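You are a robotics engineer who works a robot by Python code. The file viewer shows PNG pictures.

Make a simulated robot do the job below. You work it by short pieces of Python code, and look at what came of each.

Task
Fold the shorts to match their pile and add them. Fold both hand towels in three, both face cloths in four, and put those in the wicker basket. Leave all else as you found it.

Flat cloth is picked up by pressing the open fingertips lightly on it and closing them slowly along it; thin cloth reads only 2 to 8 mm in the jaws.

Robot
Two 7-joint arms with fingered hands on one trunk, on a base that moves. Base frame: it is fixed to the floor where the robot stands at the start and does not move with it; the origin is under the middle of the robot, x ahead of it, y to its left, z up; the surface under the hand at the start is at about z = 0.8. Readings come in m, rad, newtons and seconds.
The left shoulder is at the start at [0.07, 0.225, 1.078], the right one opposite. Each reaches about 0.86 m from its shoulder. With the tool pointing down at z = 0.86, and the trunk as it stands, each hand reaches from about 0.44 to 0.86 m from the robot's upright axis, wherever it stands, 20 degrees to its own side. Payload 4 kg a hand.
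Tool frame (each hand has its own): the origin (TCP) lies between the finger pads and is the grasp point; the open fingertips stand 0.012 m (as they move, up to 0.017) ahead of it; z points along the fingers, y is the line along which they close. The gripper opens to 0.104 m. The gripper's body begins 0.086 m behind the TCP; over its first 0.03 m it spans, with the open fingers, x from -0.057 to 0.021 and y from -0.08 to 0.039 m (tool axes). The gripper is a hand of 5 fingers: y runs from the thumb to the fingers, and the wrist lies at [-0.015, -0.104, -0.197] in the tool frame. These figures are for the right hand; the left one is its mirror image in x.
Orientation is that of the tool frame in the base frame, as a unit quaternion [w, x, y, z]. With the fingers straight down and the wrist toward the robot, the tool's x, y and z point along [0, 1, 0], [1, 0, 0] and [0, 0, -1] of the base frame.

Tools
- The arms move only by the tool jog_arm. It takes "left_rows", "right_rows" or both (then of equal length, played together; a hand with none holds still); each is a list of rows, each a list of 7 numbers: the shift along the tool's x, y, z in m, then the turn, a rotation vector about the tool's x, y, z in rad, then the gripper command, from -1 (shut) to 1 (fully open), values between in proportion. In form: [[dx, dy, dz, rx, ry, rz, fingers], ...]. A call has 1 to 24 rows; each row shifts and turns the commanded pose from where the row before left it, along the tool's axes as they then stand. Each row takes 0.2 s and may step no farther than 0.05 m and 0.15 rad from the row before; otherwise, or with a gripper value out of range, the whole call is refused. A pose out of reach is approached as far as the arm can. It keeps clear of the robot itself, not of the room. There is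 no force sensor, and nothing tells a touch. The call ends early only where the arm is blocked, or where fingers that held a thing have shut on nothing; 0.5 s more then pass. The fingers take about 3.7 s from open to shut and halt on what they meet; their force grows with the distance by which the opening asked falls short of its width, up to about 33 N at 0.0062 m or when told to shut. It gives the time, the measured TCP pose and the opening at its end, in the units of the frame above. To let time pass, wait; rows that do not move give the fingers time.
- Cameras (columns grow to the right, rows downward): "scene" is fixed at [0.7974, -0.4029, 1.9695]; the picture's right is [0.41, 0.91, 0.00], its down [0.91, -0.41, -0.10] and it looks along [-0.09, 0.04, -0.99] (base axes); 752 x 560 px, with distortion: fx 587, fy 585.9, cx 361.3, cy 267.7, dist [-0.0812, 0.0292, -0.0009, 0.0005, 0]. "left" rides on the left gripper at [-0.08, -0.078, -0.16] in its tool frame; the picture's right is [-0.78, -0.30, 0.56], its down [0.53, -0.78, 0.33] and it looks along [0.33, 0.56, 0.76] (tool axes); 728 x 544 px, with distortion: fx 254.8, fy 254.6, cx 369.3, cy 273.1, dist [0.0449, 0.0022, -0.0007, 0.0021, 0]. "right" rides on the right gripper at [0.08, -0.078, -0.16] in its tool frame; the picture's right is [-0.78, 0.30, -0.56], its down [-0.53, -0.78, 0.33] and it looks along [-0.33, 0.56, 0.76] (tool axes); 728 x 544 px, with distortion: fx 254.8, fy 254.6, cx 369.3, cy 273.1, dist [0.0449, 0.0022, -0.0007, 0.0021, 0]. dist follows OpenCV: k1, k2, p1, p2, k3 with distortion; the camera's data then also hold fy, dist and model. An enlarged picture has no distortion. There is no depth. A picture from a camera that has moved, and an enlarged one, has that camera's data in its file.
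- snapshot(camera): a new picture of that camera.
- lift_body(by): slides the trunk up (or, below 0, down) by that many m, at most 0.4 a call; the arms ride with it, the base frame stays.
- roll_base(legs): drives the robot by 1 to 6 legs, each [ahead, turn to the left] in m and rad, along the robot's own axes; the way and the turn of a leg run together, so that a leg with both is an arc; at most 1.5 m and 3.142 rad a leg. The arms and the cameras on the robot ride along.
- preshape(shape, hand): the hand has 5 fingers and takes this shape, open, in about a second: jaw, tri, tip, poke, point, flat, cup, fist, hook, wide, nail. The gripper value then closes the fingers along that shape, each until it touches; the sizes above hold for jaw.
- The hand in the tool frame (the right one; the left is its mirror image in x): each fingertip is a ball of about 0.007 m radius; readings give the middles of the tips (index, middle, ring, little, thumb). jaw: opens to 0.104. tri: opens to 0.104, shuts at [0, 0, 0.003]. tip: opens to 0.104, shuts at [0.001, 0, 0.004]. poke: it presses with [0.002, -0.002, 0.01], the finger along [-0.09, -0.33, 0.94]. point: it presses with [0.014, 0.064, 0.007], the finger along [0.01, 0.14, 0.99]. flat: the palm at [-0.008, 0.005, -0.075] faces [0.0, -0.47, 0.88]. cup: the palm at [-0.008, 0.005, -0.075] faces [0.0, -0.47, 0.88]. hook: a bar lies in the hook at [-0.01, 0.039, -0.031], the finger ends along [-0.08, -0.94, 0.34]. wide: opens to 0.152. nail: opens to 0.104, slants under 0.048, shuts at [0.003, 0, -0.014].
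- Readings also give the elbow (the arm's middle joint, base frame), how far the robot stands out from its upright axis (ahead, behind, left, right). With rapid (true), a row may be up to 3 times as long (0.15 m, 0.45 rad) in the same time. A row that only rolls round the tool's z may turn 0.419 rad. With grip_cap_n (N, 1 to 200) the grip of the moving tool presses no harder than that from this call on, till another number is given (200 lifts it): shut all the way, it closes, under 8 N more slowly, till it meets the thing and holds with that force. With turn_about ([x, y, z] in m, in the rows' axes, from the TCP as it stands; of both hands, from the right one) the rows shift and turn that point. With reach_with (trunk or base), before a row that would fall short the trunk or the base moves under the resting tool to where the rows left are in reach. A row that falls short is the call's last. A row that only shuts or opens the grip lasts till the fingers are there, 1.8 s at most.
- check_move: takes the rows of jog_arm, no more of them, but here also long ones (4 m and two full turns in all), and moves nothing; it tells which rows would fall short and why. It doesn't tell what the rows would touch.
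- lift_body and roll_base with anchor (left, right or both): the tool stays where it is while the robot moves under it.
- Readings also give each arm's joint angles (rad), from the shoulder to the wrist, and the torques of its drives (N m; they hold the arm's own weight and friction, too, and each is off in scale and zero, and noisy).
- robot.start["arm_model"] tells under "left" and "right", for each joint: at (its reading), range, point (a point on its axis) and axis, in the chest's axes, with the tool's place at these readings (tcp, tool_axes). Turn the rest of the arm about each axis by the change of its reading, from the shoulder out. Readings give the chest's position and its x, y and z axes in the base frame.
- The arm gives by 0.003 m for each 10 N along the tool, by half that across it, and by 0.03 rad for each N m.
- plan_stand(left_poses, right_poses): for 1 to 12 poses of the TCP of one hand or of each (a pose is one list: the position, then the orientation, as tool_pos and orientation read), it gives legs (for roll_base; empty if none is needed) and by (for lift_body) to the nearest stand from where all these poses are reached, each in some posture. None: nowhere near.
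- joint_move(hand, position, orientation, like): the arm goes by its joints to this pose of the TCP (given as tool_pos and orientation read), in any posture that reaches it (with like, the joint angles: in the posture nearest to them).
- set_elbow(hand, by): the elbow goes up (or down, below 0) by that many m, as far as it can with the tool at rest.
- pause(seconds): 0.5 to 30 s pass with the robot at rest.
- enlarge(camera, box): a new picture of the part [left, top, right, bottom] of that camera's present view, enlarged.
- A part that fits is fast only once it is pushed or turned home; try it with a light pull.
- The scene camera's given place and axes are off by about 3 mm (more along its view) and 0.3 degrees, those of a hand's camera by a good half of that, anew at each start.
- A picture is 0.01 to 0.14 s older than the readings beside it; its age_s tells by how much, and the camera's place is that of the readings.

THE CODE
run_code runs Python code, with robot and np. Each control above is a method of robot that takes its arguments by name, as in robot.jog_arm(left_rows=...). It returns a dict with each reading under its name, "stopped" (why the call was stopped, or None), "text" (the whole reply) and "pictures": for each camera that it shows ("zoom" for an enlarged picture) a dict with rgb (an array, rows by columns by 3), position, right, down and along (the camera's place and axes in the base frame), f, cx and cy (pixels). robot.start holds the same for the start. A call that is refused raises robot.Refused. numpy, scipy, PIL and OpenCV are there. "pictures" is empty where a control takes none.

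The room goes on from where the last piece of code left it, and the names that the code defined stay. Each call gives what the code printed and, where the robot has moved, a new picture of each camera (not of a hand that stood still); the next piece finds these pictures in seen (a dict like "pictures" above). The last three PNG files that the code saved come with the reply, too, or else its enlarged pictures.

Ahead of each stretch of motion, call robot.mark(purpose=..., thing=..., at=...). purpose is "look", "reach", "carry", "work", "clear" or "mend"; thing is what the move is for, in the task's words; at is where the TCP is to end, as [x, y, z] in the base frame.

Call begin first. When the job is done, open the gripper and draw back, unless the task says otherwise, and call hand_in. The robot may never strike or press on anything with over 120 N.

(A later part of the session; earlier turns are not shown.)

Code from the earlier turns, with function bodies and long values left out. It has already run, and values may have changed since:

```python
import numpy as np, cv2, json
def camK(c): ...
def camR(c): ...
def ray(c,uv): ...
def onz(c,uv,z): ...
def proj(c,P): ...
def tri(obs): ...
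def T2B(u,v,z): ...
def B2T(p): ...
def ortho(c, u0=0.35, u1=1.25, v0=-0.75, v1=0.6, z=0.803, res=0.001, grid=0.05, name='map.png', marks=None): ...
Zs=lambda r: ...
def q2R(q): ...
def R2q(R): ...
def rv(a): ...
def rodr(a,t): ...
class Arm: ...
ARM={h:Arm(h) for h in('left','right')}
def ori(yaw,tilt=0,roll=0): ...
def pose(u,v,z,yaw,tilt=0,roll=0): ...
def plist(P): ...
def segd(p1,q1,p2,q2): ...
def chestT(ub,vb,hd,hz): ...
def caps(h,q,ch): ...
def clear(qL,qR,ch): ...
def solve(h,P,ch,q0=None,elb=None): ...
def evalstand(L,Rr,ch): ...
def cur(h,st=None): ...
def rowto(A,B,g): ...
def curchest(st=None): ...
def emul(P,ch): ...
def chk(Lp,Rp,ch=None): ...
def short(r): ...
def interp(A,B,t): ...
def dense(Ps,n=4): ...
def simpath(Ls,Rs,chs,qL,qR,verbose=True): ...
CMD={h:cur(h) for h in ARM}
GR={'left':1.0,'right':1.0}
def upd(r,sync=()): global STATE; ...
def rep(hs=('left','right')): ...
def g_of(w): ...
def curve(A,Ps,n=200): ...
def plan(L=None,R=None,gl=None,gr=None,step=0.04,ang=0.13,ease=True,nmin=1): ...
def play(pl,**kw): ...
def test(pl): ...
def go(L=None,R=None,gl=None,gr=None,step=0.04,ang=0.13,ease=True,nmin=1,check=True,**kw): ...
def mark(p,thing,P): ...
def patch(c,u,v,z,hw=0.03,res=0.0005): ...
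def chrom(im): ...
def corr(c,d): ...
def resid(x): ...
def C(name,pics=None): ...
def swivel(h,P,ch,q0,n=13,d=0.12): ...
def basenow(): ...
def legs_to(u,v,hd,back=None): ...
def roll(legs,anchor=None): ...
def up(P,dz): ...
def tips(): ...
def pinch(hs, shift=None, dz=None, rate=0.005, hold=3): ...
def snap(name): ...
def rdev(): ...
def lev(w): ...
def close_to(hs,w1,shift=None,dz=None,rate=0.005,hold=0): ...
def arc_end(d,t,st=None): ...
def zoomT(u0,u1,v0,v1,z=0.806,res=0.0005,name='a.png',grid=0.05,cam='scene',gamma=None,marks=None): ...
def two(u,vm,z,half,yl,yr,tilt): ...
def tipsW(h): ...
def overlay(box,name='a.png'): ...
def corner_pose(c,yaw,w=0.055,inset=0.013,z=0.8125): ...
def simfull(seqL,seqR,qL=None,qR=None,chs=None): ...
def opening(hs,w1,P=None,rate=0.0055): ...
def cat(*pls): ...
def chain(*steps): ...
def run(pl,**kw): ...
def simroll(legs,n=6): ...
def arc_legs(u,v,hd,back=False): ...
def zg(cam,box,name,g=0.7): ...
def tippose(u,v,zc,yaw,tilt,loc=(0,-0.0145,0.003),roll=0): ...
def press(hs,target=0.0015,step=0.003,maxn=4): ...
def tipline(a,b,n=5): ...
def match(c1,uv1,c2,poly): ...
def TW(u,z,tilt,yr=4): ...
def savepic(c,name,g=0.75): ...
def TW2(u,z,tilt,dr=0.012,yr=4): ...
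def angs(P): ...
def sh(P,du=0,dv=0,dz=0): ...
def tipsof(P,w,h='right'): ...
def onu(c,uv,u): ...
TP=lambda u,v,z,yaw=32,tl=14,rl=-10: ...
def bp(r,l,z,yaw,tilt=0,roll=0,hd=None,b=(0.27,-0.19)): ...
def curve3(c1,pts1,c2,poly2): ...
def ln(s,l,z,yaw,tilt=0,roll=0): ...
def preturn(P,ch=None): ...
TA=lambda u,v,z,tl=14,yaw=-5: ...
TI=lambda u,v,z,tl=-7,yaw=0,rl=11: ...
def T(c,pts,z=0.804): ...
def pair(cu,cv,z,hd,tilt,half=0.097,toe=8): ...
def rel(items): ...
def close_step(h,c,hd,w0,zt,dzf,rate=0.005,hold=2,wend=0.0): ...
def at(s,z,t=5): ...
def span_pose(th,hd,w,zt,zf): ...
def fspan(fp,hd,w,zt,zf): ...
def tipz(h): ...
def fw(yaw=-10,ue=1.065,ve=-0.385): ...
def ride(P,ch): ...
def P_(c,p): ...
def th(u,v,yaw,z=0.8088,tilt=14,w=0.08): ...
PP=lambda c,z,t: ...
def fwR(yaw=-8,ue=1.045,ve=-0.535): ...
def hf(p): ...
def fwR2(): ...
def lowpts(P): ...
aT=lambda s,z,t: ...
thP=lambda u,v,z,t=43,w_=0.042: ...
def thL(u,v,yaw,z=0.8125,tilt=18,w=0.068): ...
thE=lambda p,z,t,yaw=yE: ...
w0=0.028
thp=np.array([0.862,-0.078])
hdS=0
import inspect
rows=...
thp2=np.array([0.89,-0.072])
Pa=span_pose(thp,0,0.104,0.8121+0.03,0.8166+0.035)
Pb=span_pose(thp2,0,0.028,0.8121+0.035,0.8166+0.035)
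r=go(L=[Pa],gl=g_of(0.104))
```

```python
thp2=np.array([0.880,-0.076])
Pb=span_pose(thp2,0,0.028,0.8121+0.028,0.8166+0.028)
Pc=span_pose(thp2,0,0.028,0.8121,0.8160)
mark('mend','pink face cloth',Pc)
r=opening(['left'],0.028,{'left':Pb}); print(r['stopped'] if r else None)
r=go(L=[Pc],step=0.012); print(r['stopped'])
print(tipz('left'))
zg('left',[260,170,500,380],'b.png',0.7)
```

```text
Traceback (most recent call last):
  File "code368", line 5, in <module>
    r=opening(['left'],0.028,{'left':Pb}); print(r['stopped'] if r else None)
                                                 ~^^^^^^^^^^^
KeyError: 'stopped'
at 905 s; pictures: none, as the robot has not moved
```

```python
print(type(r), r.keys(), len(r['left']))
print(CMD['left'][0], GR)
import dis
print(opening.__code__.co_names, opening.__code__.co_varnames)
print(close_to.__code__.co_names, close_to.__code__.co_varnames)
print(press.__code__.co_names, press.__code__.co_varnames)
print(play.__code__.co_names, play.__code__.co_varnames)
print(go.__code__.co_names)
print([ (np.round(B2T(p[0][0]),4), round(p[1],3)) for p in r['left']])
```

```text
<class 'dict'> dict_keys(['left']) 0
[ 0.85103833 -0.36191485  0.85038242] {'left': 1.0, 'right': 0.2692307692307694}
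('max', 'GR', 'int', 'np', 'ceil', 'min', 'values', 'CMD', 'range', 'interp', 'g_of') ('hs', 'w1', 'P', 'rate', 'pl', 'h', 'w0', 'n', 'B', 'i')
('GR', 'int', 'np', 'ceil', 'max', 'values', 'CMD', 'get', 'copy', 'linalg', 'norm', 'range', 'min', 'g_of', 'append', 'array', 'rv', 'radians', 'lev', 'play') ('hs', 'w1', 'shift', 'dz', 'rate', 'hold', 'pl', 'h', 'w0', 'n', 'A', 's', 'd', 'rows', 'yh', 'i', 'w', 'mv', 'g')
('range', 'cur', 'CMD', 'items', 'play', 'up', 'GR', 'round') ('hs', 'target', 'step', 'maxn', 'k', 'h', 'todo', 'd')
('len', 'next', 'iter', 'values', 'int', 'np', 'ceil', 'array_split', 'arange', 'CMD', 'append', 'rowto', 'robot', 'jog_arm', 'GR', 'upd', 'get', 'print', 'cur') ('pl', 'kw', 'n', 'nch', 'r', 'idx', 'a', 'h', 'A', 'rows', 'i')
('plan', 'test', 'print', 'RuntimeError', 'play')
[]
at 905 s; pictures: none, as the robot has not moved
```

```python
A=CMD['left']
n=13
rows=[(interp(A,Pb,(i+1)/n), g_of(max(0.028,0.104-0.0062*(i+1)))) for i in range(n)]
rows+=[(interp(Pb,Pc,t),g_of(0.028)) for t in (0.4,0.75,1.0)]
r=play({'left':rows}); print(r['stopped'])
print(tipz('left'))
zg('left',[260,170,500,380],'b.png',0.7)
```

```text
None
[[0.9217, -0.0814, 0.8168], [0.9221, -0.0644, 0.8181], [0.9213, -0.0494, 0.8217], [0.8819, -0.0752, 0.815]]
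at 909 s; pictures: scene, left, b.png
```

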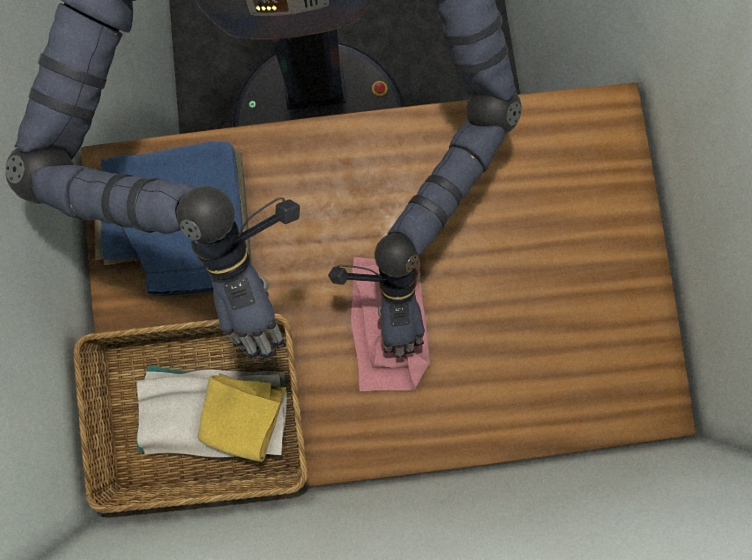

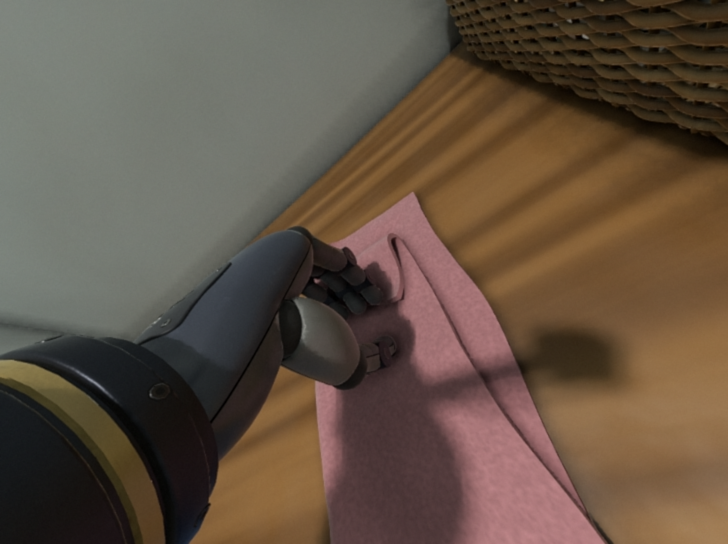

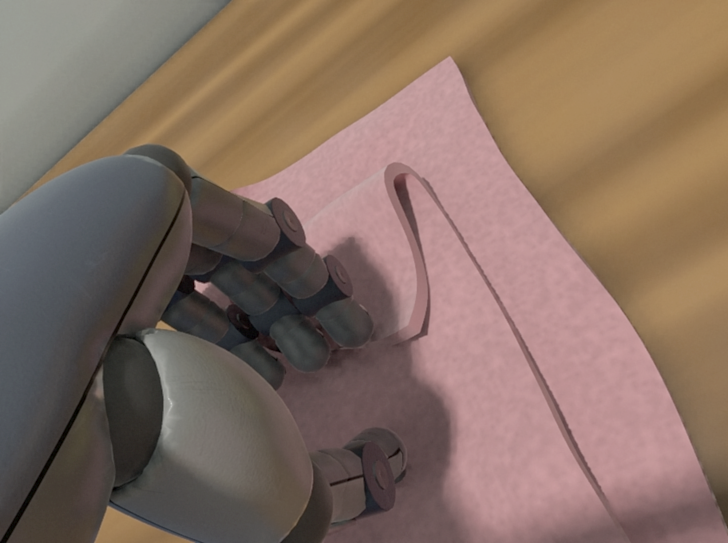

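```python
rows=[(span_pose(thp2,0,w_,0.8121,0.8160-0.002*(w_-0.028)/0.076),g_of(min(w_+0.003,0.104))) for w_ in list(np.linspace(0.032,0.104,15))+[0.104]]
mark('mend','pink face cloth',rows[-1][0])
r=play({'left':rows}); print(r['stopped'])
print(tipz('left'))
zoomT(0.68,1.1,-0.3,0.12,0.81,0.0006,'a.png')
zg('left',[260,170,500,380],'b.png',0.7)
```

```text
None
[[1.0016, -0.082, 0.8188], [1.0002, -0.0642, 0.8159], [0.9984, -0.0475, 0.8177], [0.8777, -0.0768, 0.8144]]
at 913 s; pictures: scene, left, a.png, b.png
```

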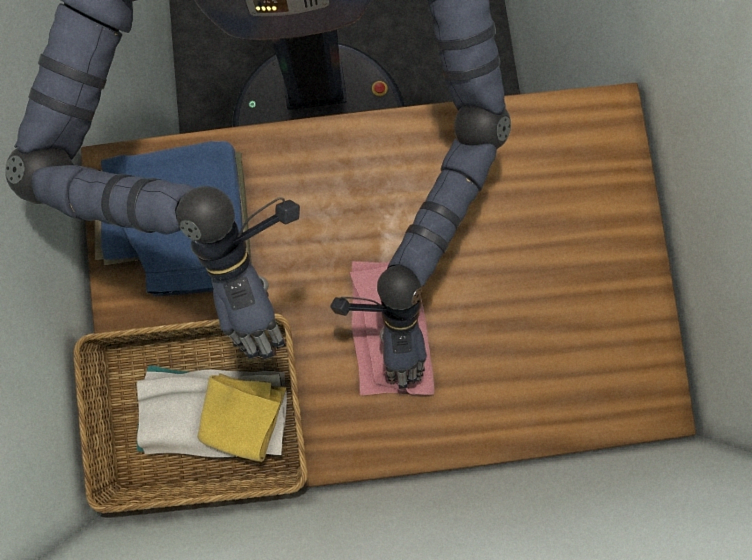

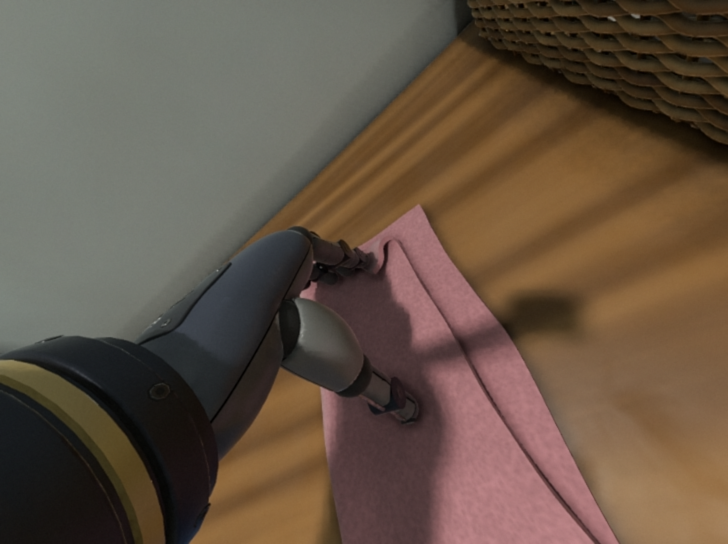

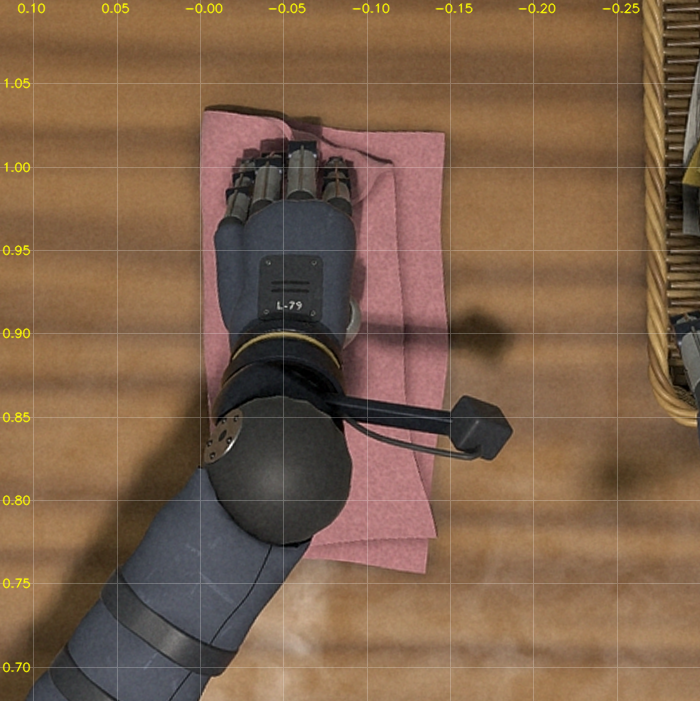

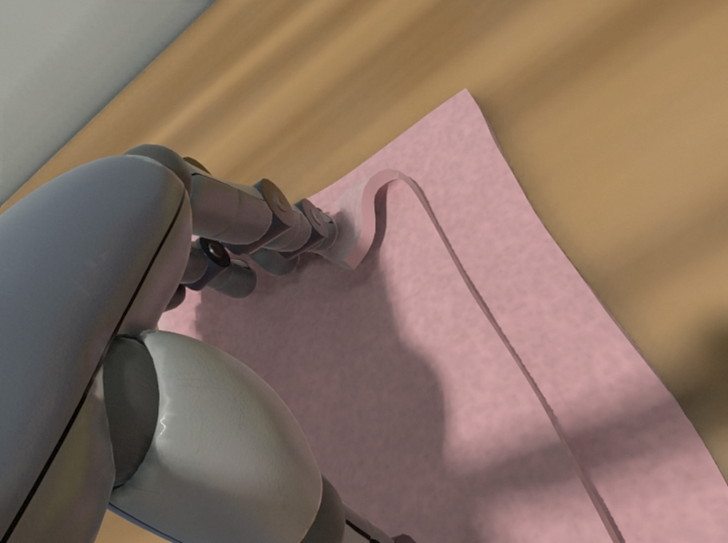

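```python
rows=[]
for du,zt,zf in [(0.003,0.819,0.8165),(0.012,0.824,0.8175),(0.022,0.828,0.819),(0.032,0.835,0.824),(0.04,0.85,0.84),(0.04,0.875,0.868)]:
    rows.append((span_pose(thp2+np.array([du,0]),0,0.104,zt,zf),1.0))
mark('clear','pink face cloth',rows[-1][0])
r=play({'left':rows}); print(r['stopped'])
zoomT(0.68,1.1,-0.3,0.12,0.81,0.0006,'a.png')
zg('left',[260,170,500,380],'b.png',0.7)
```

```text
None
at 915 s; pictures: scene, left, a.png, b.png
```

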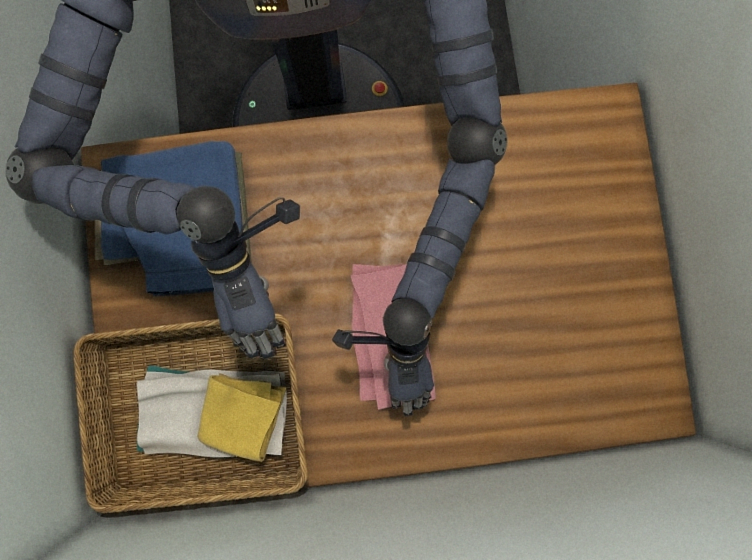

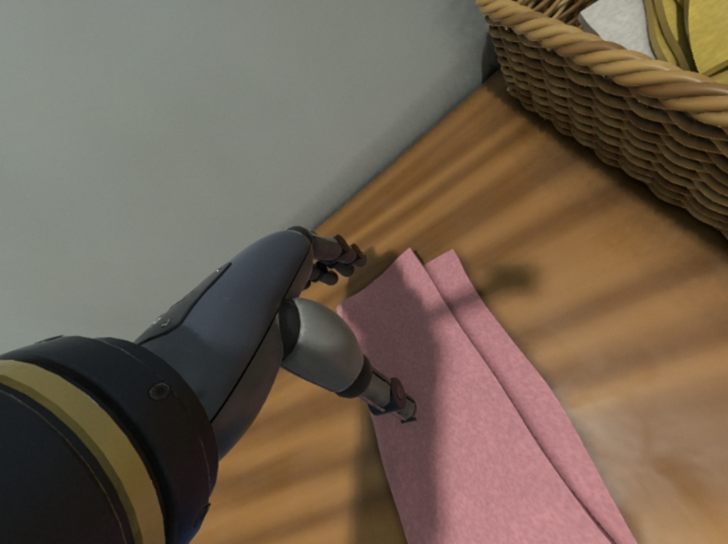

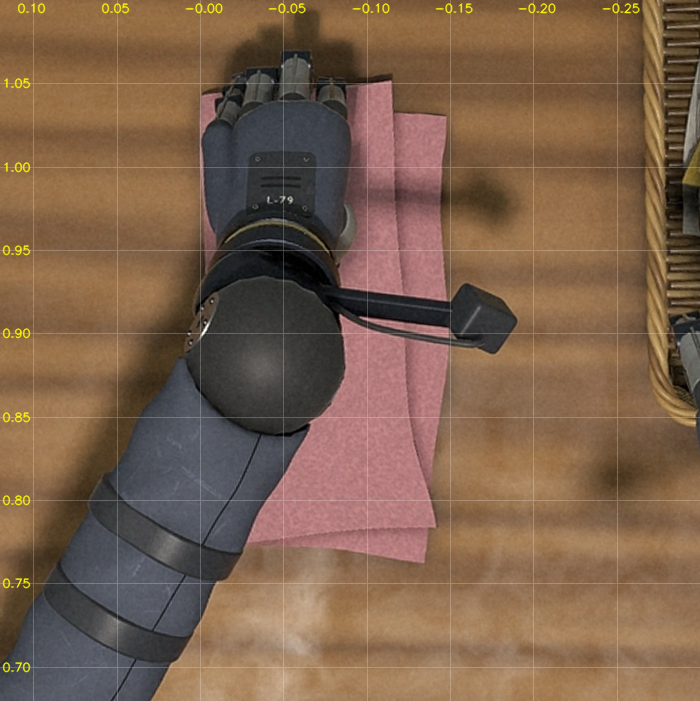

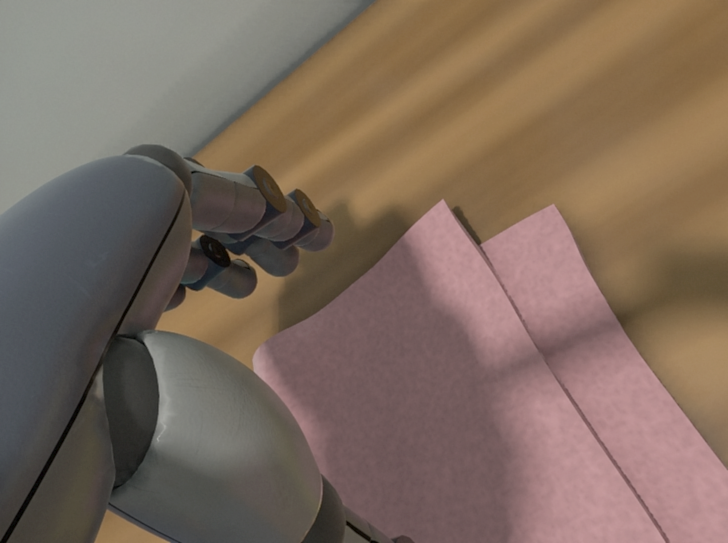

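```python
mark('mend','pink face cloth',CMD['left'])
r=robot.preshape(shape='tip',hand='left')
print(r['stopped']); print(r['text'][:2500])
```

```text
None
time: 915.5
left_tool_pos: [0.907, -0.3779, 0.8758]
left_orientation: [-0.022, 0.81, 0.586, -0.015]
left_grip_width: 0.104
left_shape: tip
left_fingertips: [[0.0003, 0.0584, 0.0017], [0.009, -0.0031, -0.0415], [0.0256, -0.0076, -0.0521], [0.0359, -0.0091, -0.0568], [0.0002, -0.0599, 0.0023]]
left_joint angles: [0.998, 0.18, -0.848, 1.0, 0.459, -1.185, 0.579]
left_joint torques: [15.2, -0.56, 4.62, 6.2, -0.07, 0.44, -0.03]
left_elbow: [0.609, -0.111, 1.056]
right_tool_pos: [0.7316, -0.5251, 1.0603]
right_orientation: [0.077, 0.742, 0.662, 0.069]
right_grip_width: 0.0655
right_shape: jaw
right_fingertips: [[0.0053, 0.0402, 0.0044], [-0.0109, 0.0403, 0.0036], [-0.0277, 0.0404, 0.0003], [-0.0438, 0.0417, -0.0118], [-0.0001, -0.0407, 0.0031]]
right_joint angles: [1.196, 0.611, -1.079, 1.943, 0.656, -1.436, 0.951]
right_joint torques: [10.4, 0.53, 6.05, 3.15, -0.95, 0.66, -0.06]
right_elbow: [0.396, -0.745, 1.128]
trunk travel left (down, up): [-0.717, 0.223]
robot x, y, heading: [0.1946, -0.2615, -0.295]
stands out: [0.78, 0.27, 0.35, 0.47]
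chest position: [0.1931, -0.2645, 1.222]
chest axes: [[0.9561, -0.2931, -0.0001], [0.2931, 0.9561, 0.0], [0.0001, -0.0001, 1.0]]
at 915 s; pictures: scene, left
```

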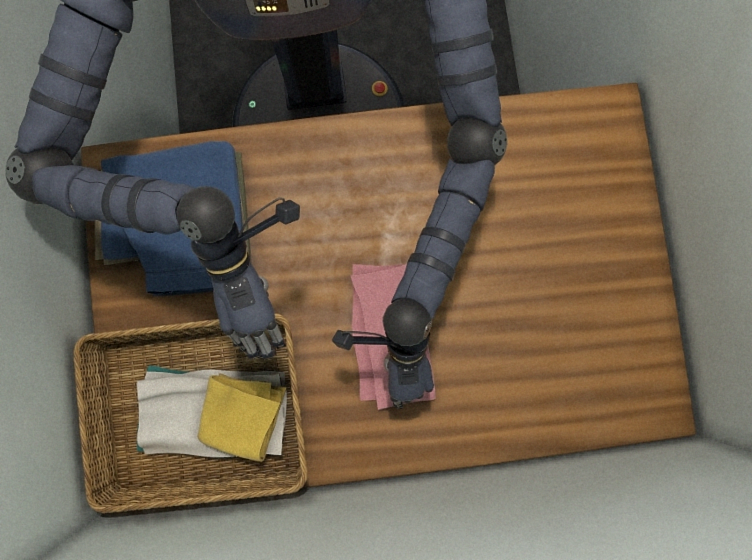

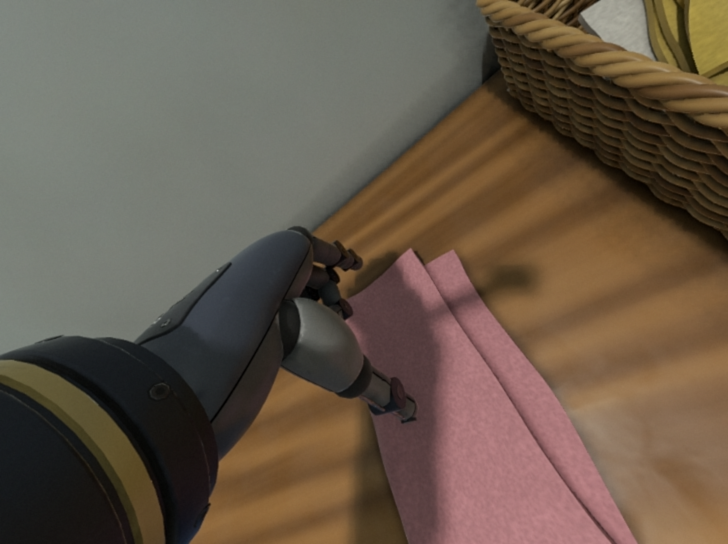

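```python
upd(r,ARM) if False else None
def tip_pose(I,hd,w,zi,zt):
    # index tip at table point I (u,v), heading hd (deg), opening w
    yi=w/2+0.0064; yt=-(w/2+0.0079)
    zi_t=np.interp(w,[0.05,0.08,0.104],[0.004,0.0033,0.0017]); zt_t=np.interp(w,[0.05,0.104],[0.0032,0.0023])
    D=yi-yt
    # index height - thumb height = D*sin(t) - (zi_t-zt_t)*cos(t)
    t=np.degrees(np.arcsin(((zi-zt)+(zi_t-zt_t))/D))
    P=pose(I[0],I[1],zi,hd,t,0)
    p=P[0]-P[1]@np.array([0.0003,yi,zi_t])
    return (p,P[1])
I0=(0.992,-0.138)
Pq=tip_pose(I0,-19,0.078,0.8085,0.8130)
for nm,v in (('idx',[0.0003,0.039+0.0064,0.0033]),('th',[0,-0.039-0.0079,0.0027])):
    print(nm,np.round(B2T(Pq[0]+Pq[1]@np.array(v)),4))
print('cam',np.round(B2T(Pq[0]+Pq[1]@np.array([-0.08,-0.078,-0.16])),3),'wrist',np.round(B2T(Pq[0]+Pq[1]@np.array([0.015,-0.104,-0.197])),3))
pl=plan(L=[up(Pq,0.025),Pq],gl=g_of(0.078))
print(test(pl))
```

```text
idx [ 0.992  -0.138   0.8085]
th [ 0.9047 -0.1083  0.813 ]
cam [ 0.856 -0.176  0.977] wrist [ 0.864 -0.078  1.015]
[]
at 915 s; pictures: scene
```

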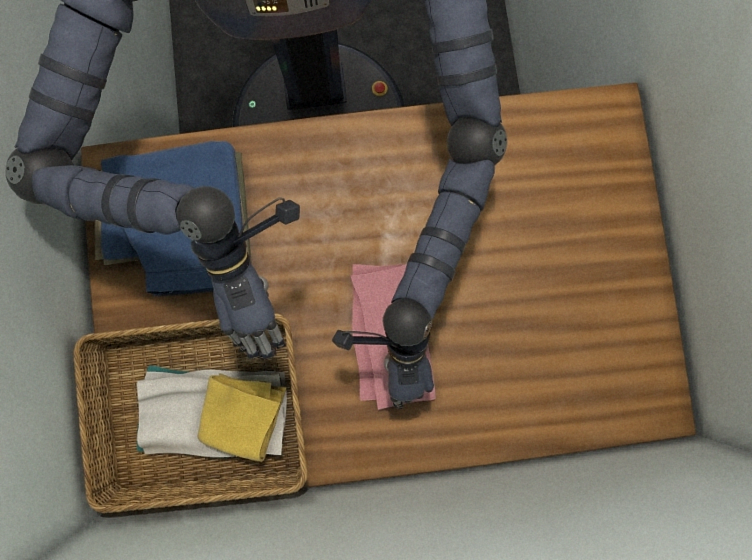

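```python
mark('mend','pink face cloth',Pq)
A=CMD['left']; B=up(Pq,0.025)
n=5
rows=[(interp(A,B,t),g_of(max(0.078,0.104-0.0062*(i+1)))) for i,t in enumerate([0.15,0.4,0.68,0.9,1.0])]
rows+=[(up(Pq,0.012),g_of(0.078))]
r=play({'left':rows}); print(r['stopped'])
def tips2(h='left'):
    p,R=cur(h); ft=np.array(r[h+'_fingertips'])
    return [np.round(B2T(p+R@ft[i]),4).tolist() for i in (0,4)]
print(tips2(), r['left_fingertips'], r['left_grip_width'])
zoomT(0.68,1.1,-0.3,0.12,0.81,0.0006,'a.png')
zg('left',[260,170,500,380],'b.png',0.7)
```

```text
None
[[0.992, -0.1384, 0.8175], [0.9038, -0.1082, 0.8257]] [[-0.0005, 0.046, 0.006], [0.0092, -0.0037, -0.0463], [0.0255, -0.0068, -0.055], [0.0356, -0.0075, -0.0619], [-0.0001, -0.0475, 0.002]] 0.0856
at 918 s; pictures: scene, left, a.png, b.png
```

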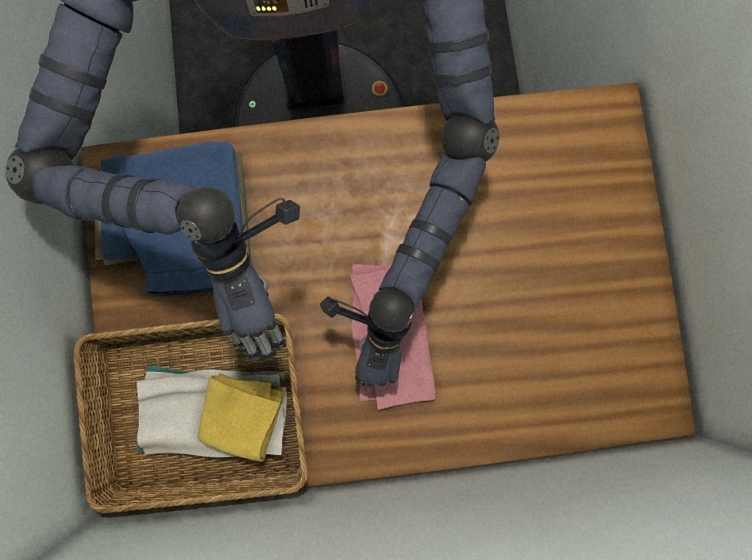

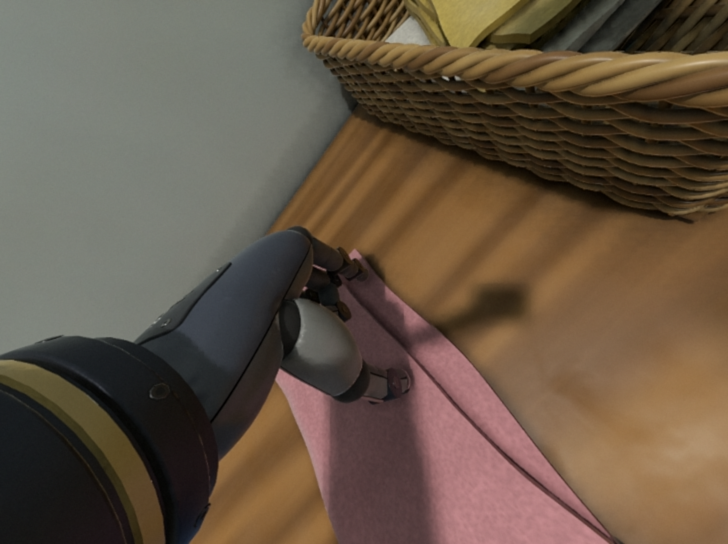

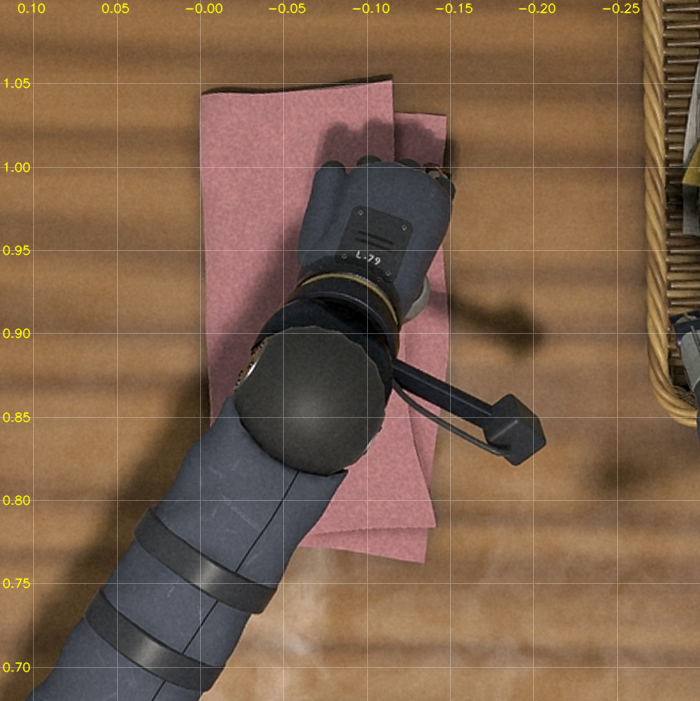

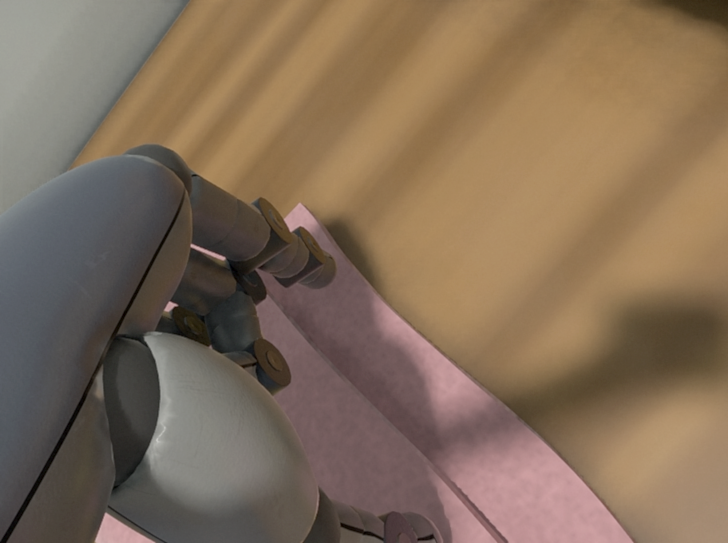

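```python
def tip_pose(I,hd,w,zi,zt):
    yi=w/2+0.0066; yt=-(w/2+0.0082)
    zi_t=np.interp(w,[0.078,0.091,0.104],[0.006,0.0043,0.0017]); zt_t=np.interp(w,[0.078,0.104],[0.002,0.0023])
    D=yi-yt
    t=np.degrees(np.arcsin(((zi-zt)+(zi_t-zt_t))/D))
    P=pose(I[0],I[1],zi,hd,t,0)
    return (P[0]-P[1]@np.array([0.0,yi,zi_t]),P[1])
Pq=tip_pose(I0,-19,0.078,0.8078,0.8125)
r=play({'left':[(up(Pq,0.005),g_of(0.078)),(Pq,g_of(0.078)),(Pq,g_of(0.078))]}); print(r['stopped'],tips2())
rows=[]
for t in (0.2,0.4,0.6,0.8,1.0,1.0):
    w_=0.078+0.021*t
    rows.append((tip_pose(I0,-19+5*t,w_,0.8078,0.8125),g_of(w_)))
r=play({'left':rows}); print(r['stopped'],tips2(),r['left_fingertips'])
zoomT(0.68,1.1,-0.3,0.12,0.81,0.0006,'a.png')
zg('left',[260,170,500,420],'b.png',0.7)
```

```text
None [[0.9826, -0.1346, 0.8109], [0.9104, -0.1103, 0.8143]]
None [[0.9797, -0.1364, 0.809], [0.8923, -0.1144, 0.8133]] [[-0.0007, 0.0442, 0.0064], [0.0089, -0.0035, -0.0503], [0.0257, -0.0074, -0.0582], [0.0365, -0.0076, -0.0645], [-0.0003, -0.046, 0.005]]
at 921 s; pictures: scene, left, a.png, b.png
```

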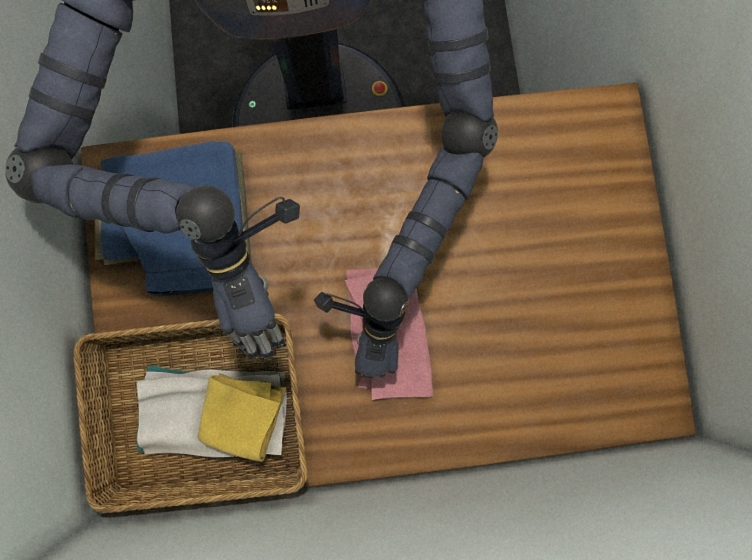

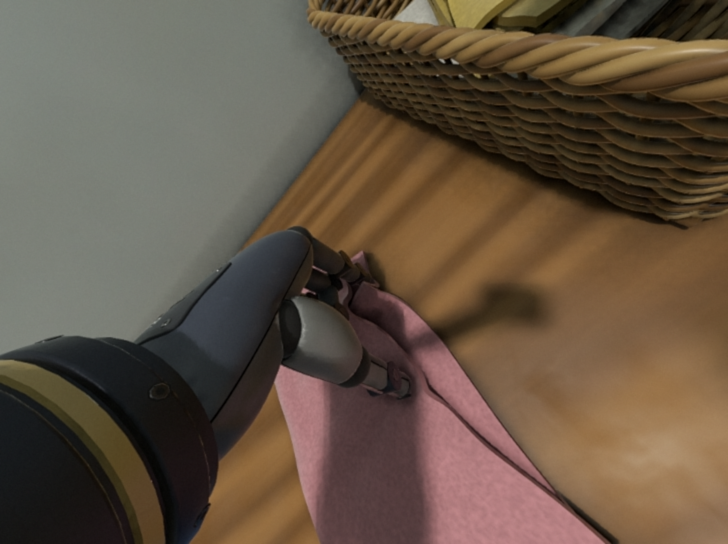

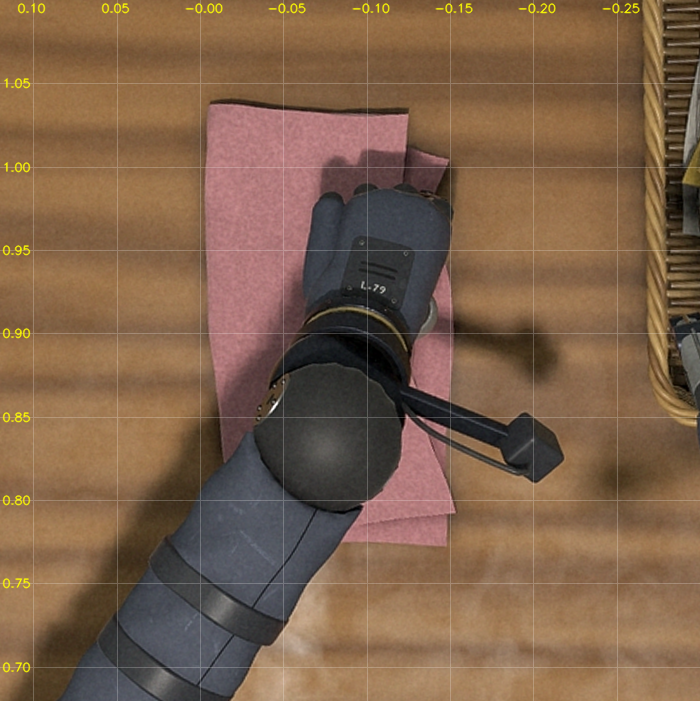

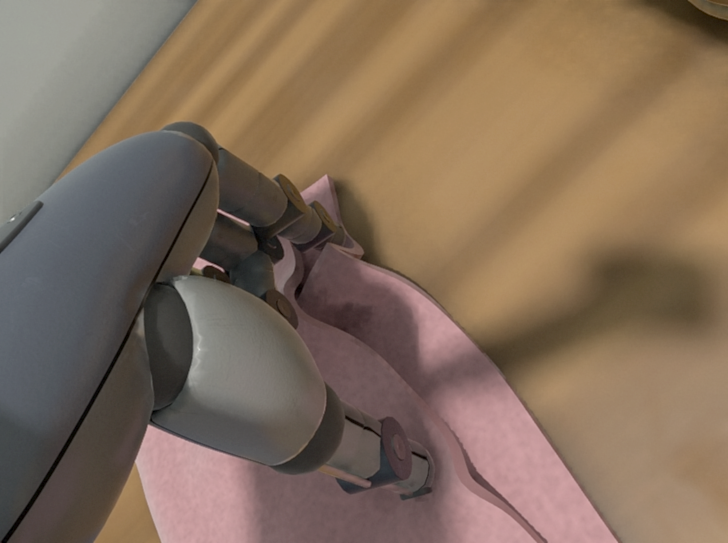

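```python
print(r['text'][:700])
zg('left',[310,220,430,340],'b.png',0.6)
zoomT(0.9,1.08,-0.2,-0.02,0.81,0.00025,'a.png')
```

```text
time: 920.6
left_tool_pos: [0.8512, -0.4116, 0.8168]
left_orientation: [-0.014, 0.875, 0.484, -0.008]
left_grip_width: 0.0959
left_shape: tip
left_fingertips: [[-0.0007, 0.0442, 0.0064], [0.0089, -0.0035, -0.0503], [0.0257, -0.0074, -0.0582], [0.0365, -0.0076, -0.0645], [-0.0003, -0.046, 0.005]]
left_joint angles: [0.855, 0.176, -0.888, 1.094, 0.473, -1.052, 0.44]
left_joint torques: [11.02, -0.46, 3.21, 4.36, 0.11, 0.01, -0.07]
left_elbow: [0.583, -0.104, 1.017]
right_tool_pos: [0.7309, -0.525, 1.0608]
right_orientation: [0.078, 0.742, 0.662, 0.07]
right_grip_width: 0.0655
right_shape: jaw
right_fingertips: [[0.0053, 0.0402, 0.0044], [-0.0109, 0.0403, 0.0036], [-0.0277, 0.0404, 0.0003], [-0
at 921 s; pictures: b.png, a.png
```

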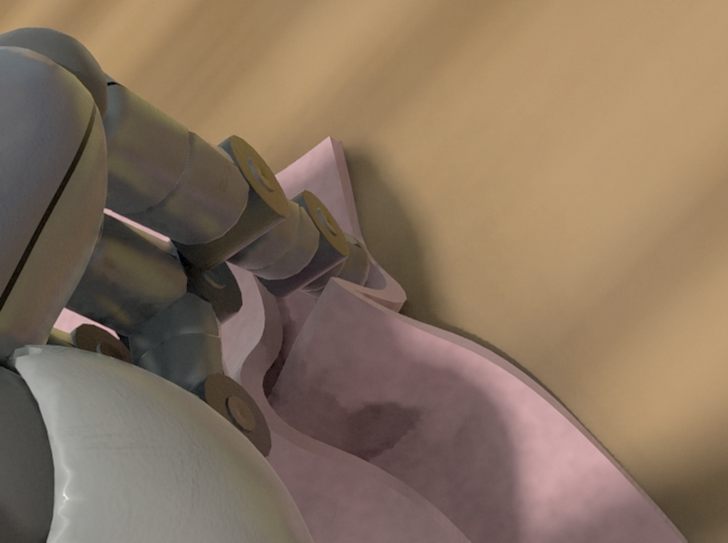

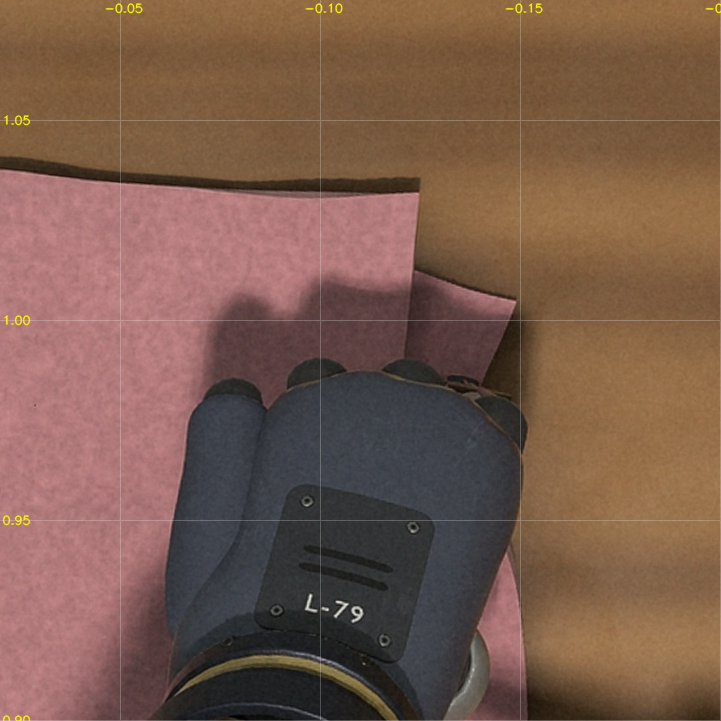

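```python
A=CMD['left']
hdv=np.array([np.cos(np.radians(-14)),np.sin(np.radians(-14))])
def shT(P,du,dv,dz=0):
    return (P[0]+(T2B(du,dv,dz)-T2B(0,0,0)),P[1])
rows=[(shT(A,0.002*i*hdv[0],0.002*i*hdv[1],-0.0002*i),1.0) for i in range(1,6)]+[(shT(A,0.010*hdv[0],0.010*hdv[1],-0.001),1.0)]*2
r=play({'left':rows}); print(r['stopped'],tips2(),r['left_fingertips'],r['left_grip_width'])
zoomT(0.68,1.1,-0.3,0.12,0.81,0.0006,'a.png')
zg('left',[260,170,500,420],'b.png',0.7)
```

```text
None [[1.0058, -0.1408, 0.8102], [0.8879, -0.1116, 0.814]] [[0.0002, 0.0614, 0.0009], [0.0094, -0.0042, -0.0464], [0.0253, -0.0075, -0.0555], [0.0358, -0.0074, -0.0622], [0.0005, -0.0601, 0.0016]] 0.0978
at 924 s; pictures: scene, left, a.png, b.png
```

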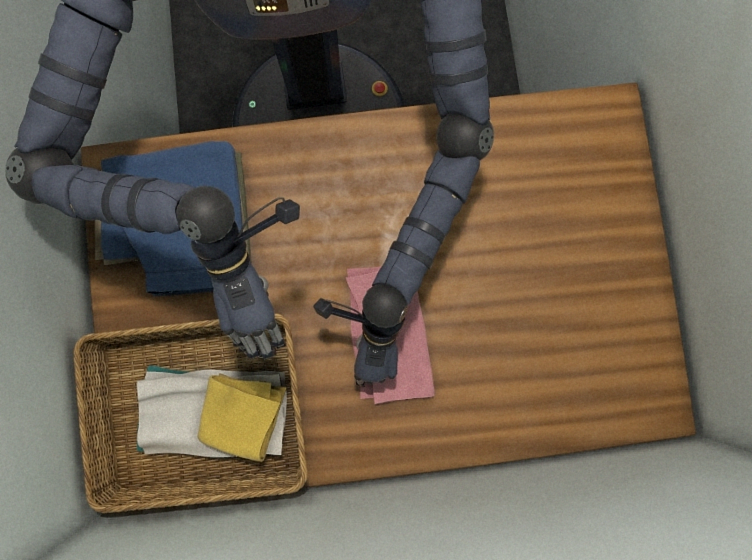

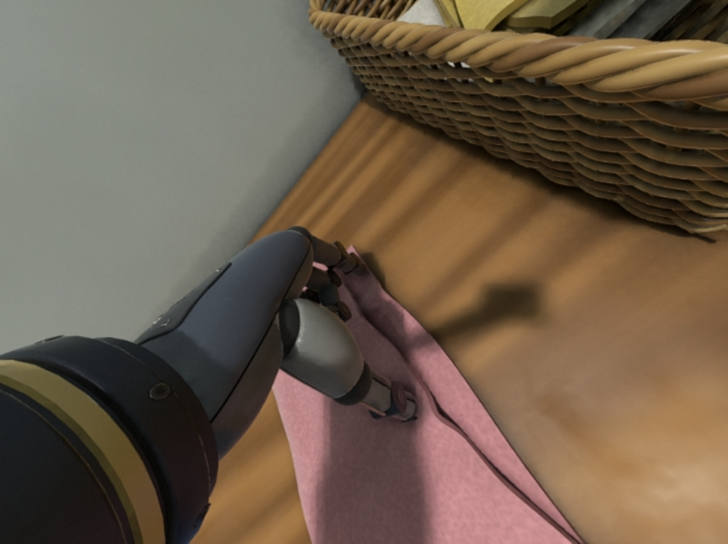

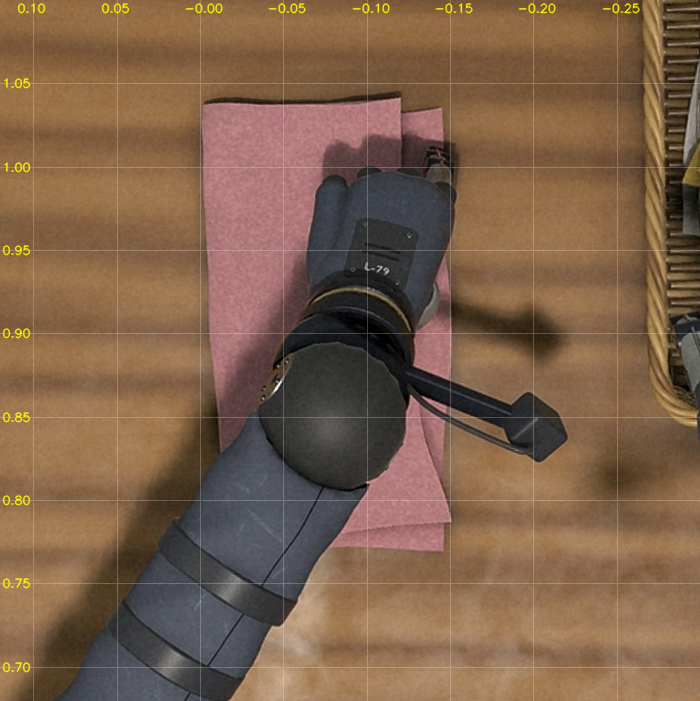

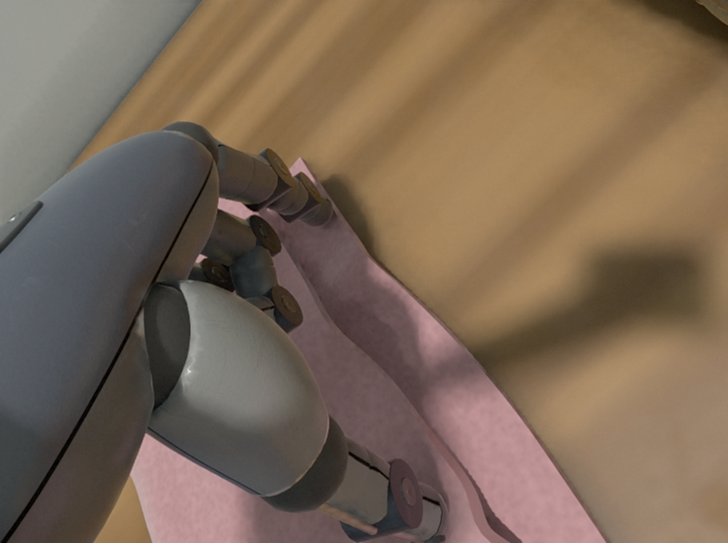

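```python
A=CMD['left']
Pk=pose(0.86,0.14,0.97,-15,12)
mark('clear','pink face cloth',Pk)
r=go(L=[up(A,0.02),shT(A,-0.01,0.04,0.08),Pk],gl=1.0); print(r['stopped'])
zoomT(0.70,1.1,-0.27,0.13,0.808,0.0005,'a.png')
```

```text
None
at 928 s; pictures: scene, left, a.png
```

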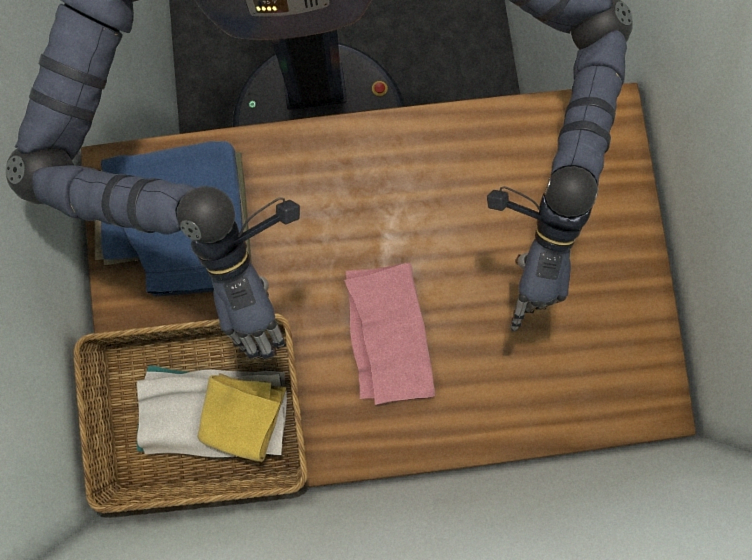

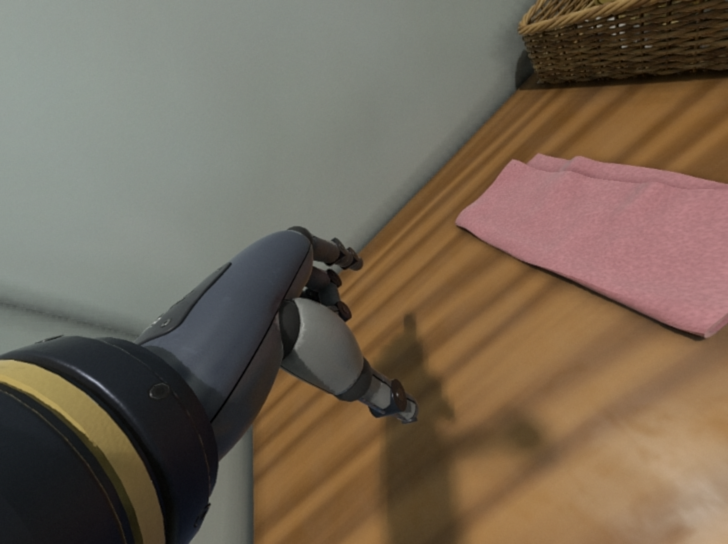

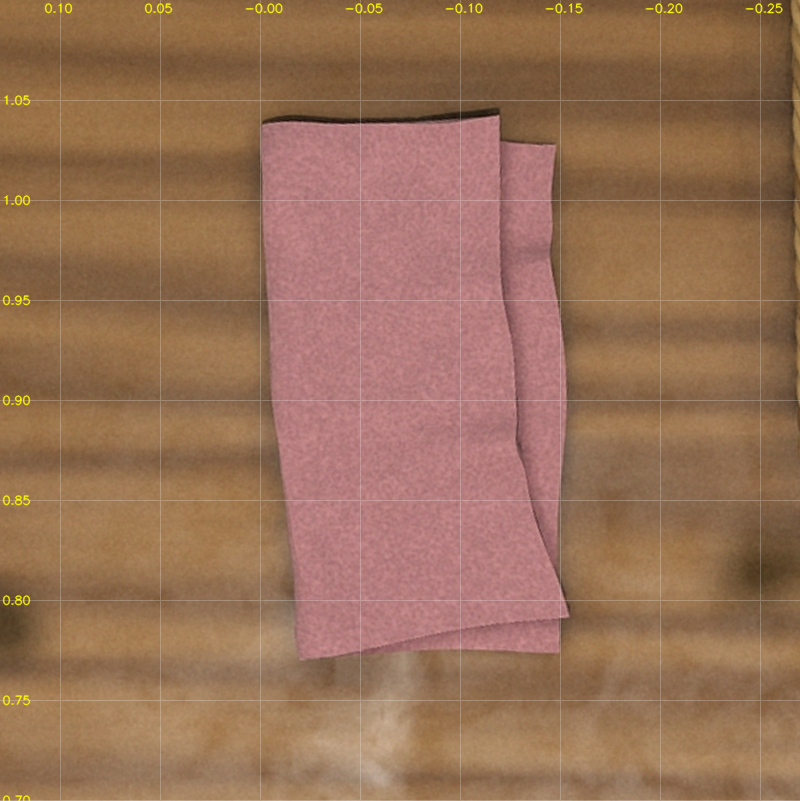

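```python
wP=0.058
print(lev(wP), lev(0.08))
PP=pose(0.906,-0.071,0.8165,4,lev(wP)+0.3)
Rs=[pose(0.885,-0.17,0.98,8,6),up(PP,0.035),PP]
pl=plan(R=Rs,gr=g_of(wP))
print(test(pl))
try:
    print(simfull([CMD['left']]*3,Rs))
except Exception as e:
    print('err',e)
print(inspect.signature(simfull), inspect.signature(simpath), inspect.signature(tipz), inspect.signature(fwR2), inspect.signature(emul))
```

```text
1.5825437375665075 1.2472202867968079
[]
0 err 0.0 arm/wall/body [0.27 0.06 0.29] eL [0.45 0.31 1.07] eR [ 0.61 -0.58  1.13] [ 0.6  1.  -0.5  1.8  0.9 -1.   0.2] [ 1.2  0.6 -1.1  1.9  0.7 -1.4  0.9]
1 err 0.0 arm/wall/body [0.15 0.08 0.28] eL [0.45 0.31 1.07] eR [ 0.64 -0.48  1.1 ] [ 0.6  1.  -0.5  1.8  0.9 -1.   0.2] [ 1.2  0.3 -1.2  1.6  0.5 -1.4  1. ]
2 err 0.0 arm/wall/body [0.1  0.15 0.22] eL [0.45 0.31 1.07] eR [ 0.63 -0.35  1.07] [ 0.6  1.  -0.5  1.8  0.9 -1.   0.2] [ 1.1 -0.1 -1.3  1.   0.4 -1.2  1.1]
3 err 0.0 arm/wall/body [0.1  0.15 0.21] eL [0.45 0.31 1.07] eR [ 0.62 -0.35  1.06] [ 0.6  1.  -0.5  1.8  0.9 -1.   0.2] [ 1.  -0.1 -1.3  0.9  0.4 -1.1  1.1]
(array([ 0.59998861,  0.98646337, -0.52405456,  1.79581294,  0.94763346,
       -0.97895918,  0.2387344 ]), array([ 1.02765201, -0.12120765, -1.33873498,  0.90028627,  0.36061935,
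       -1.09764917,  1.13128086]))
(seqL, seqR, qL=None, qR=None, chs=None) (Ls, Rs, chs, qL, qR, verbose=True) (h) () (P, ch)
at 930 s; pictures: scene
```

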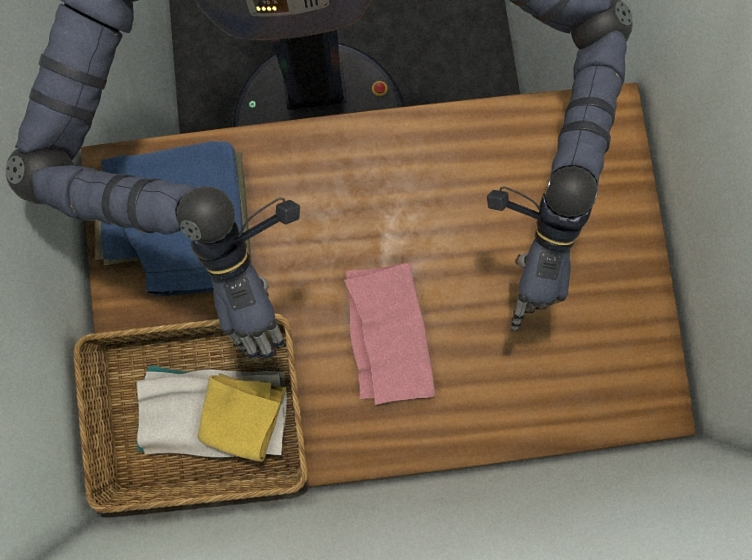

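```python
mark('reach','pink face cloth',PP)
r=go(R=[pose(0.885,-0.17,0.98,8,6),up(PP,0.035),up(PP,0.010)],gr=g_of(wP)); print(r['stopped'])
r=play({'right':[(up(PP,0.004),g_of(wP)),(PP,g_of(wP)),(PP,g_of(wP))]}); print(r['stopped'])
print(tipz('right'), r['right_grip_width'])
zg('right',[230,170,470,420],'b.png',0.7)
```

```text
None
None
[[0.9409, -0.0627, 0.8159], [0.9424, -0.0801, 0.8164], [0.944, -0.0963, 0.82], [0.8684, -0.0737, 0.8141]] 0.058
at 935 s; pictures: scene, right, b.png
```

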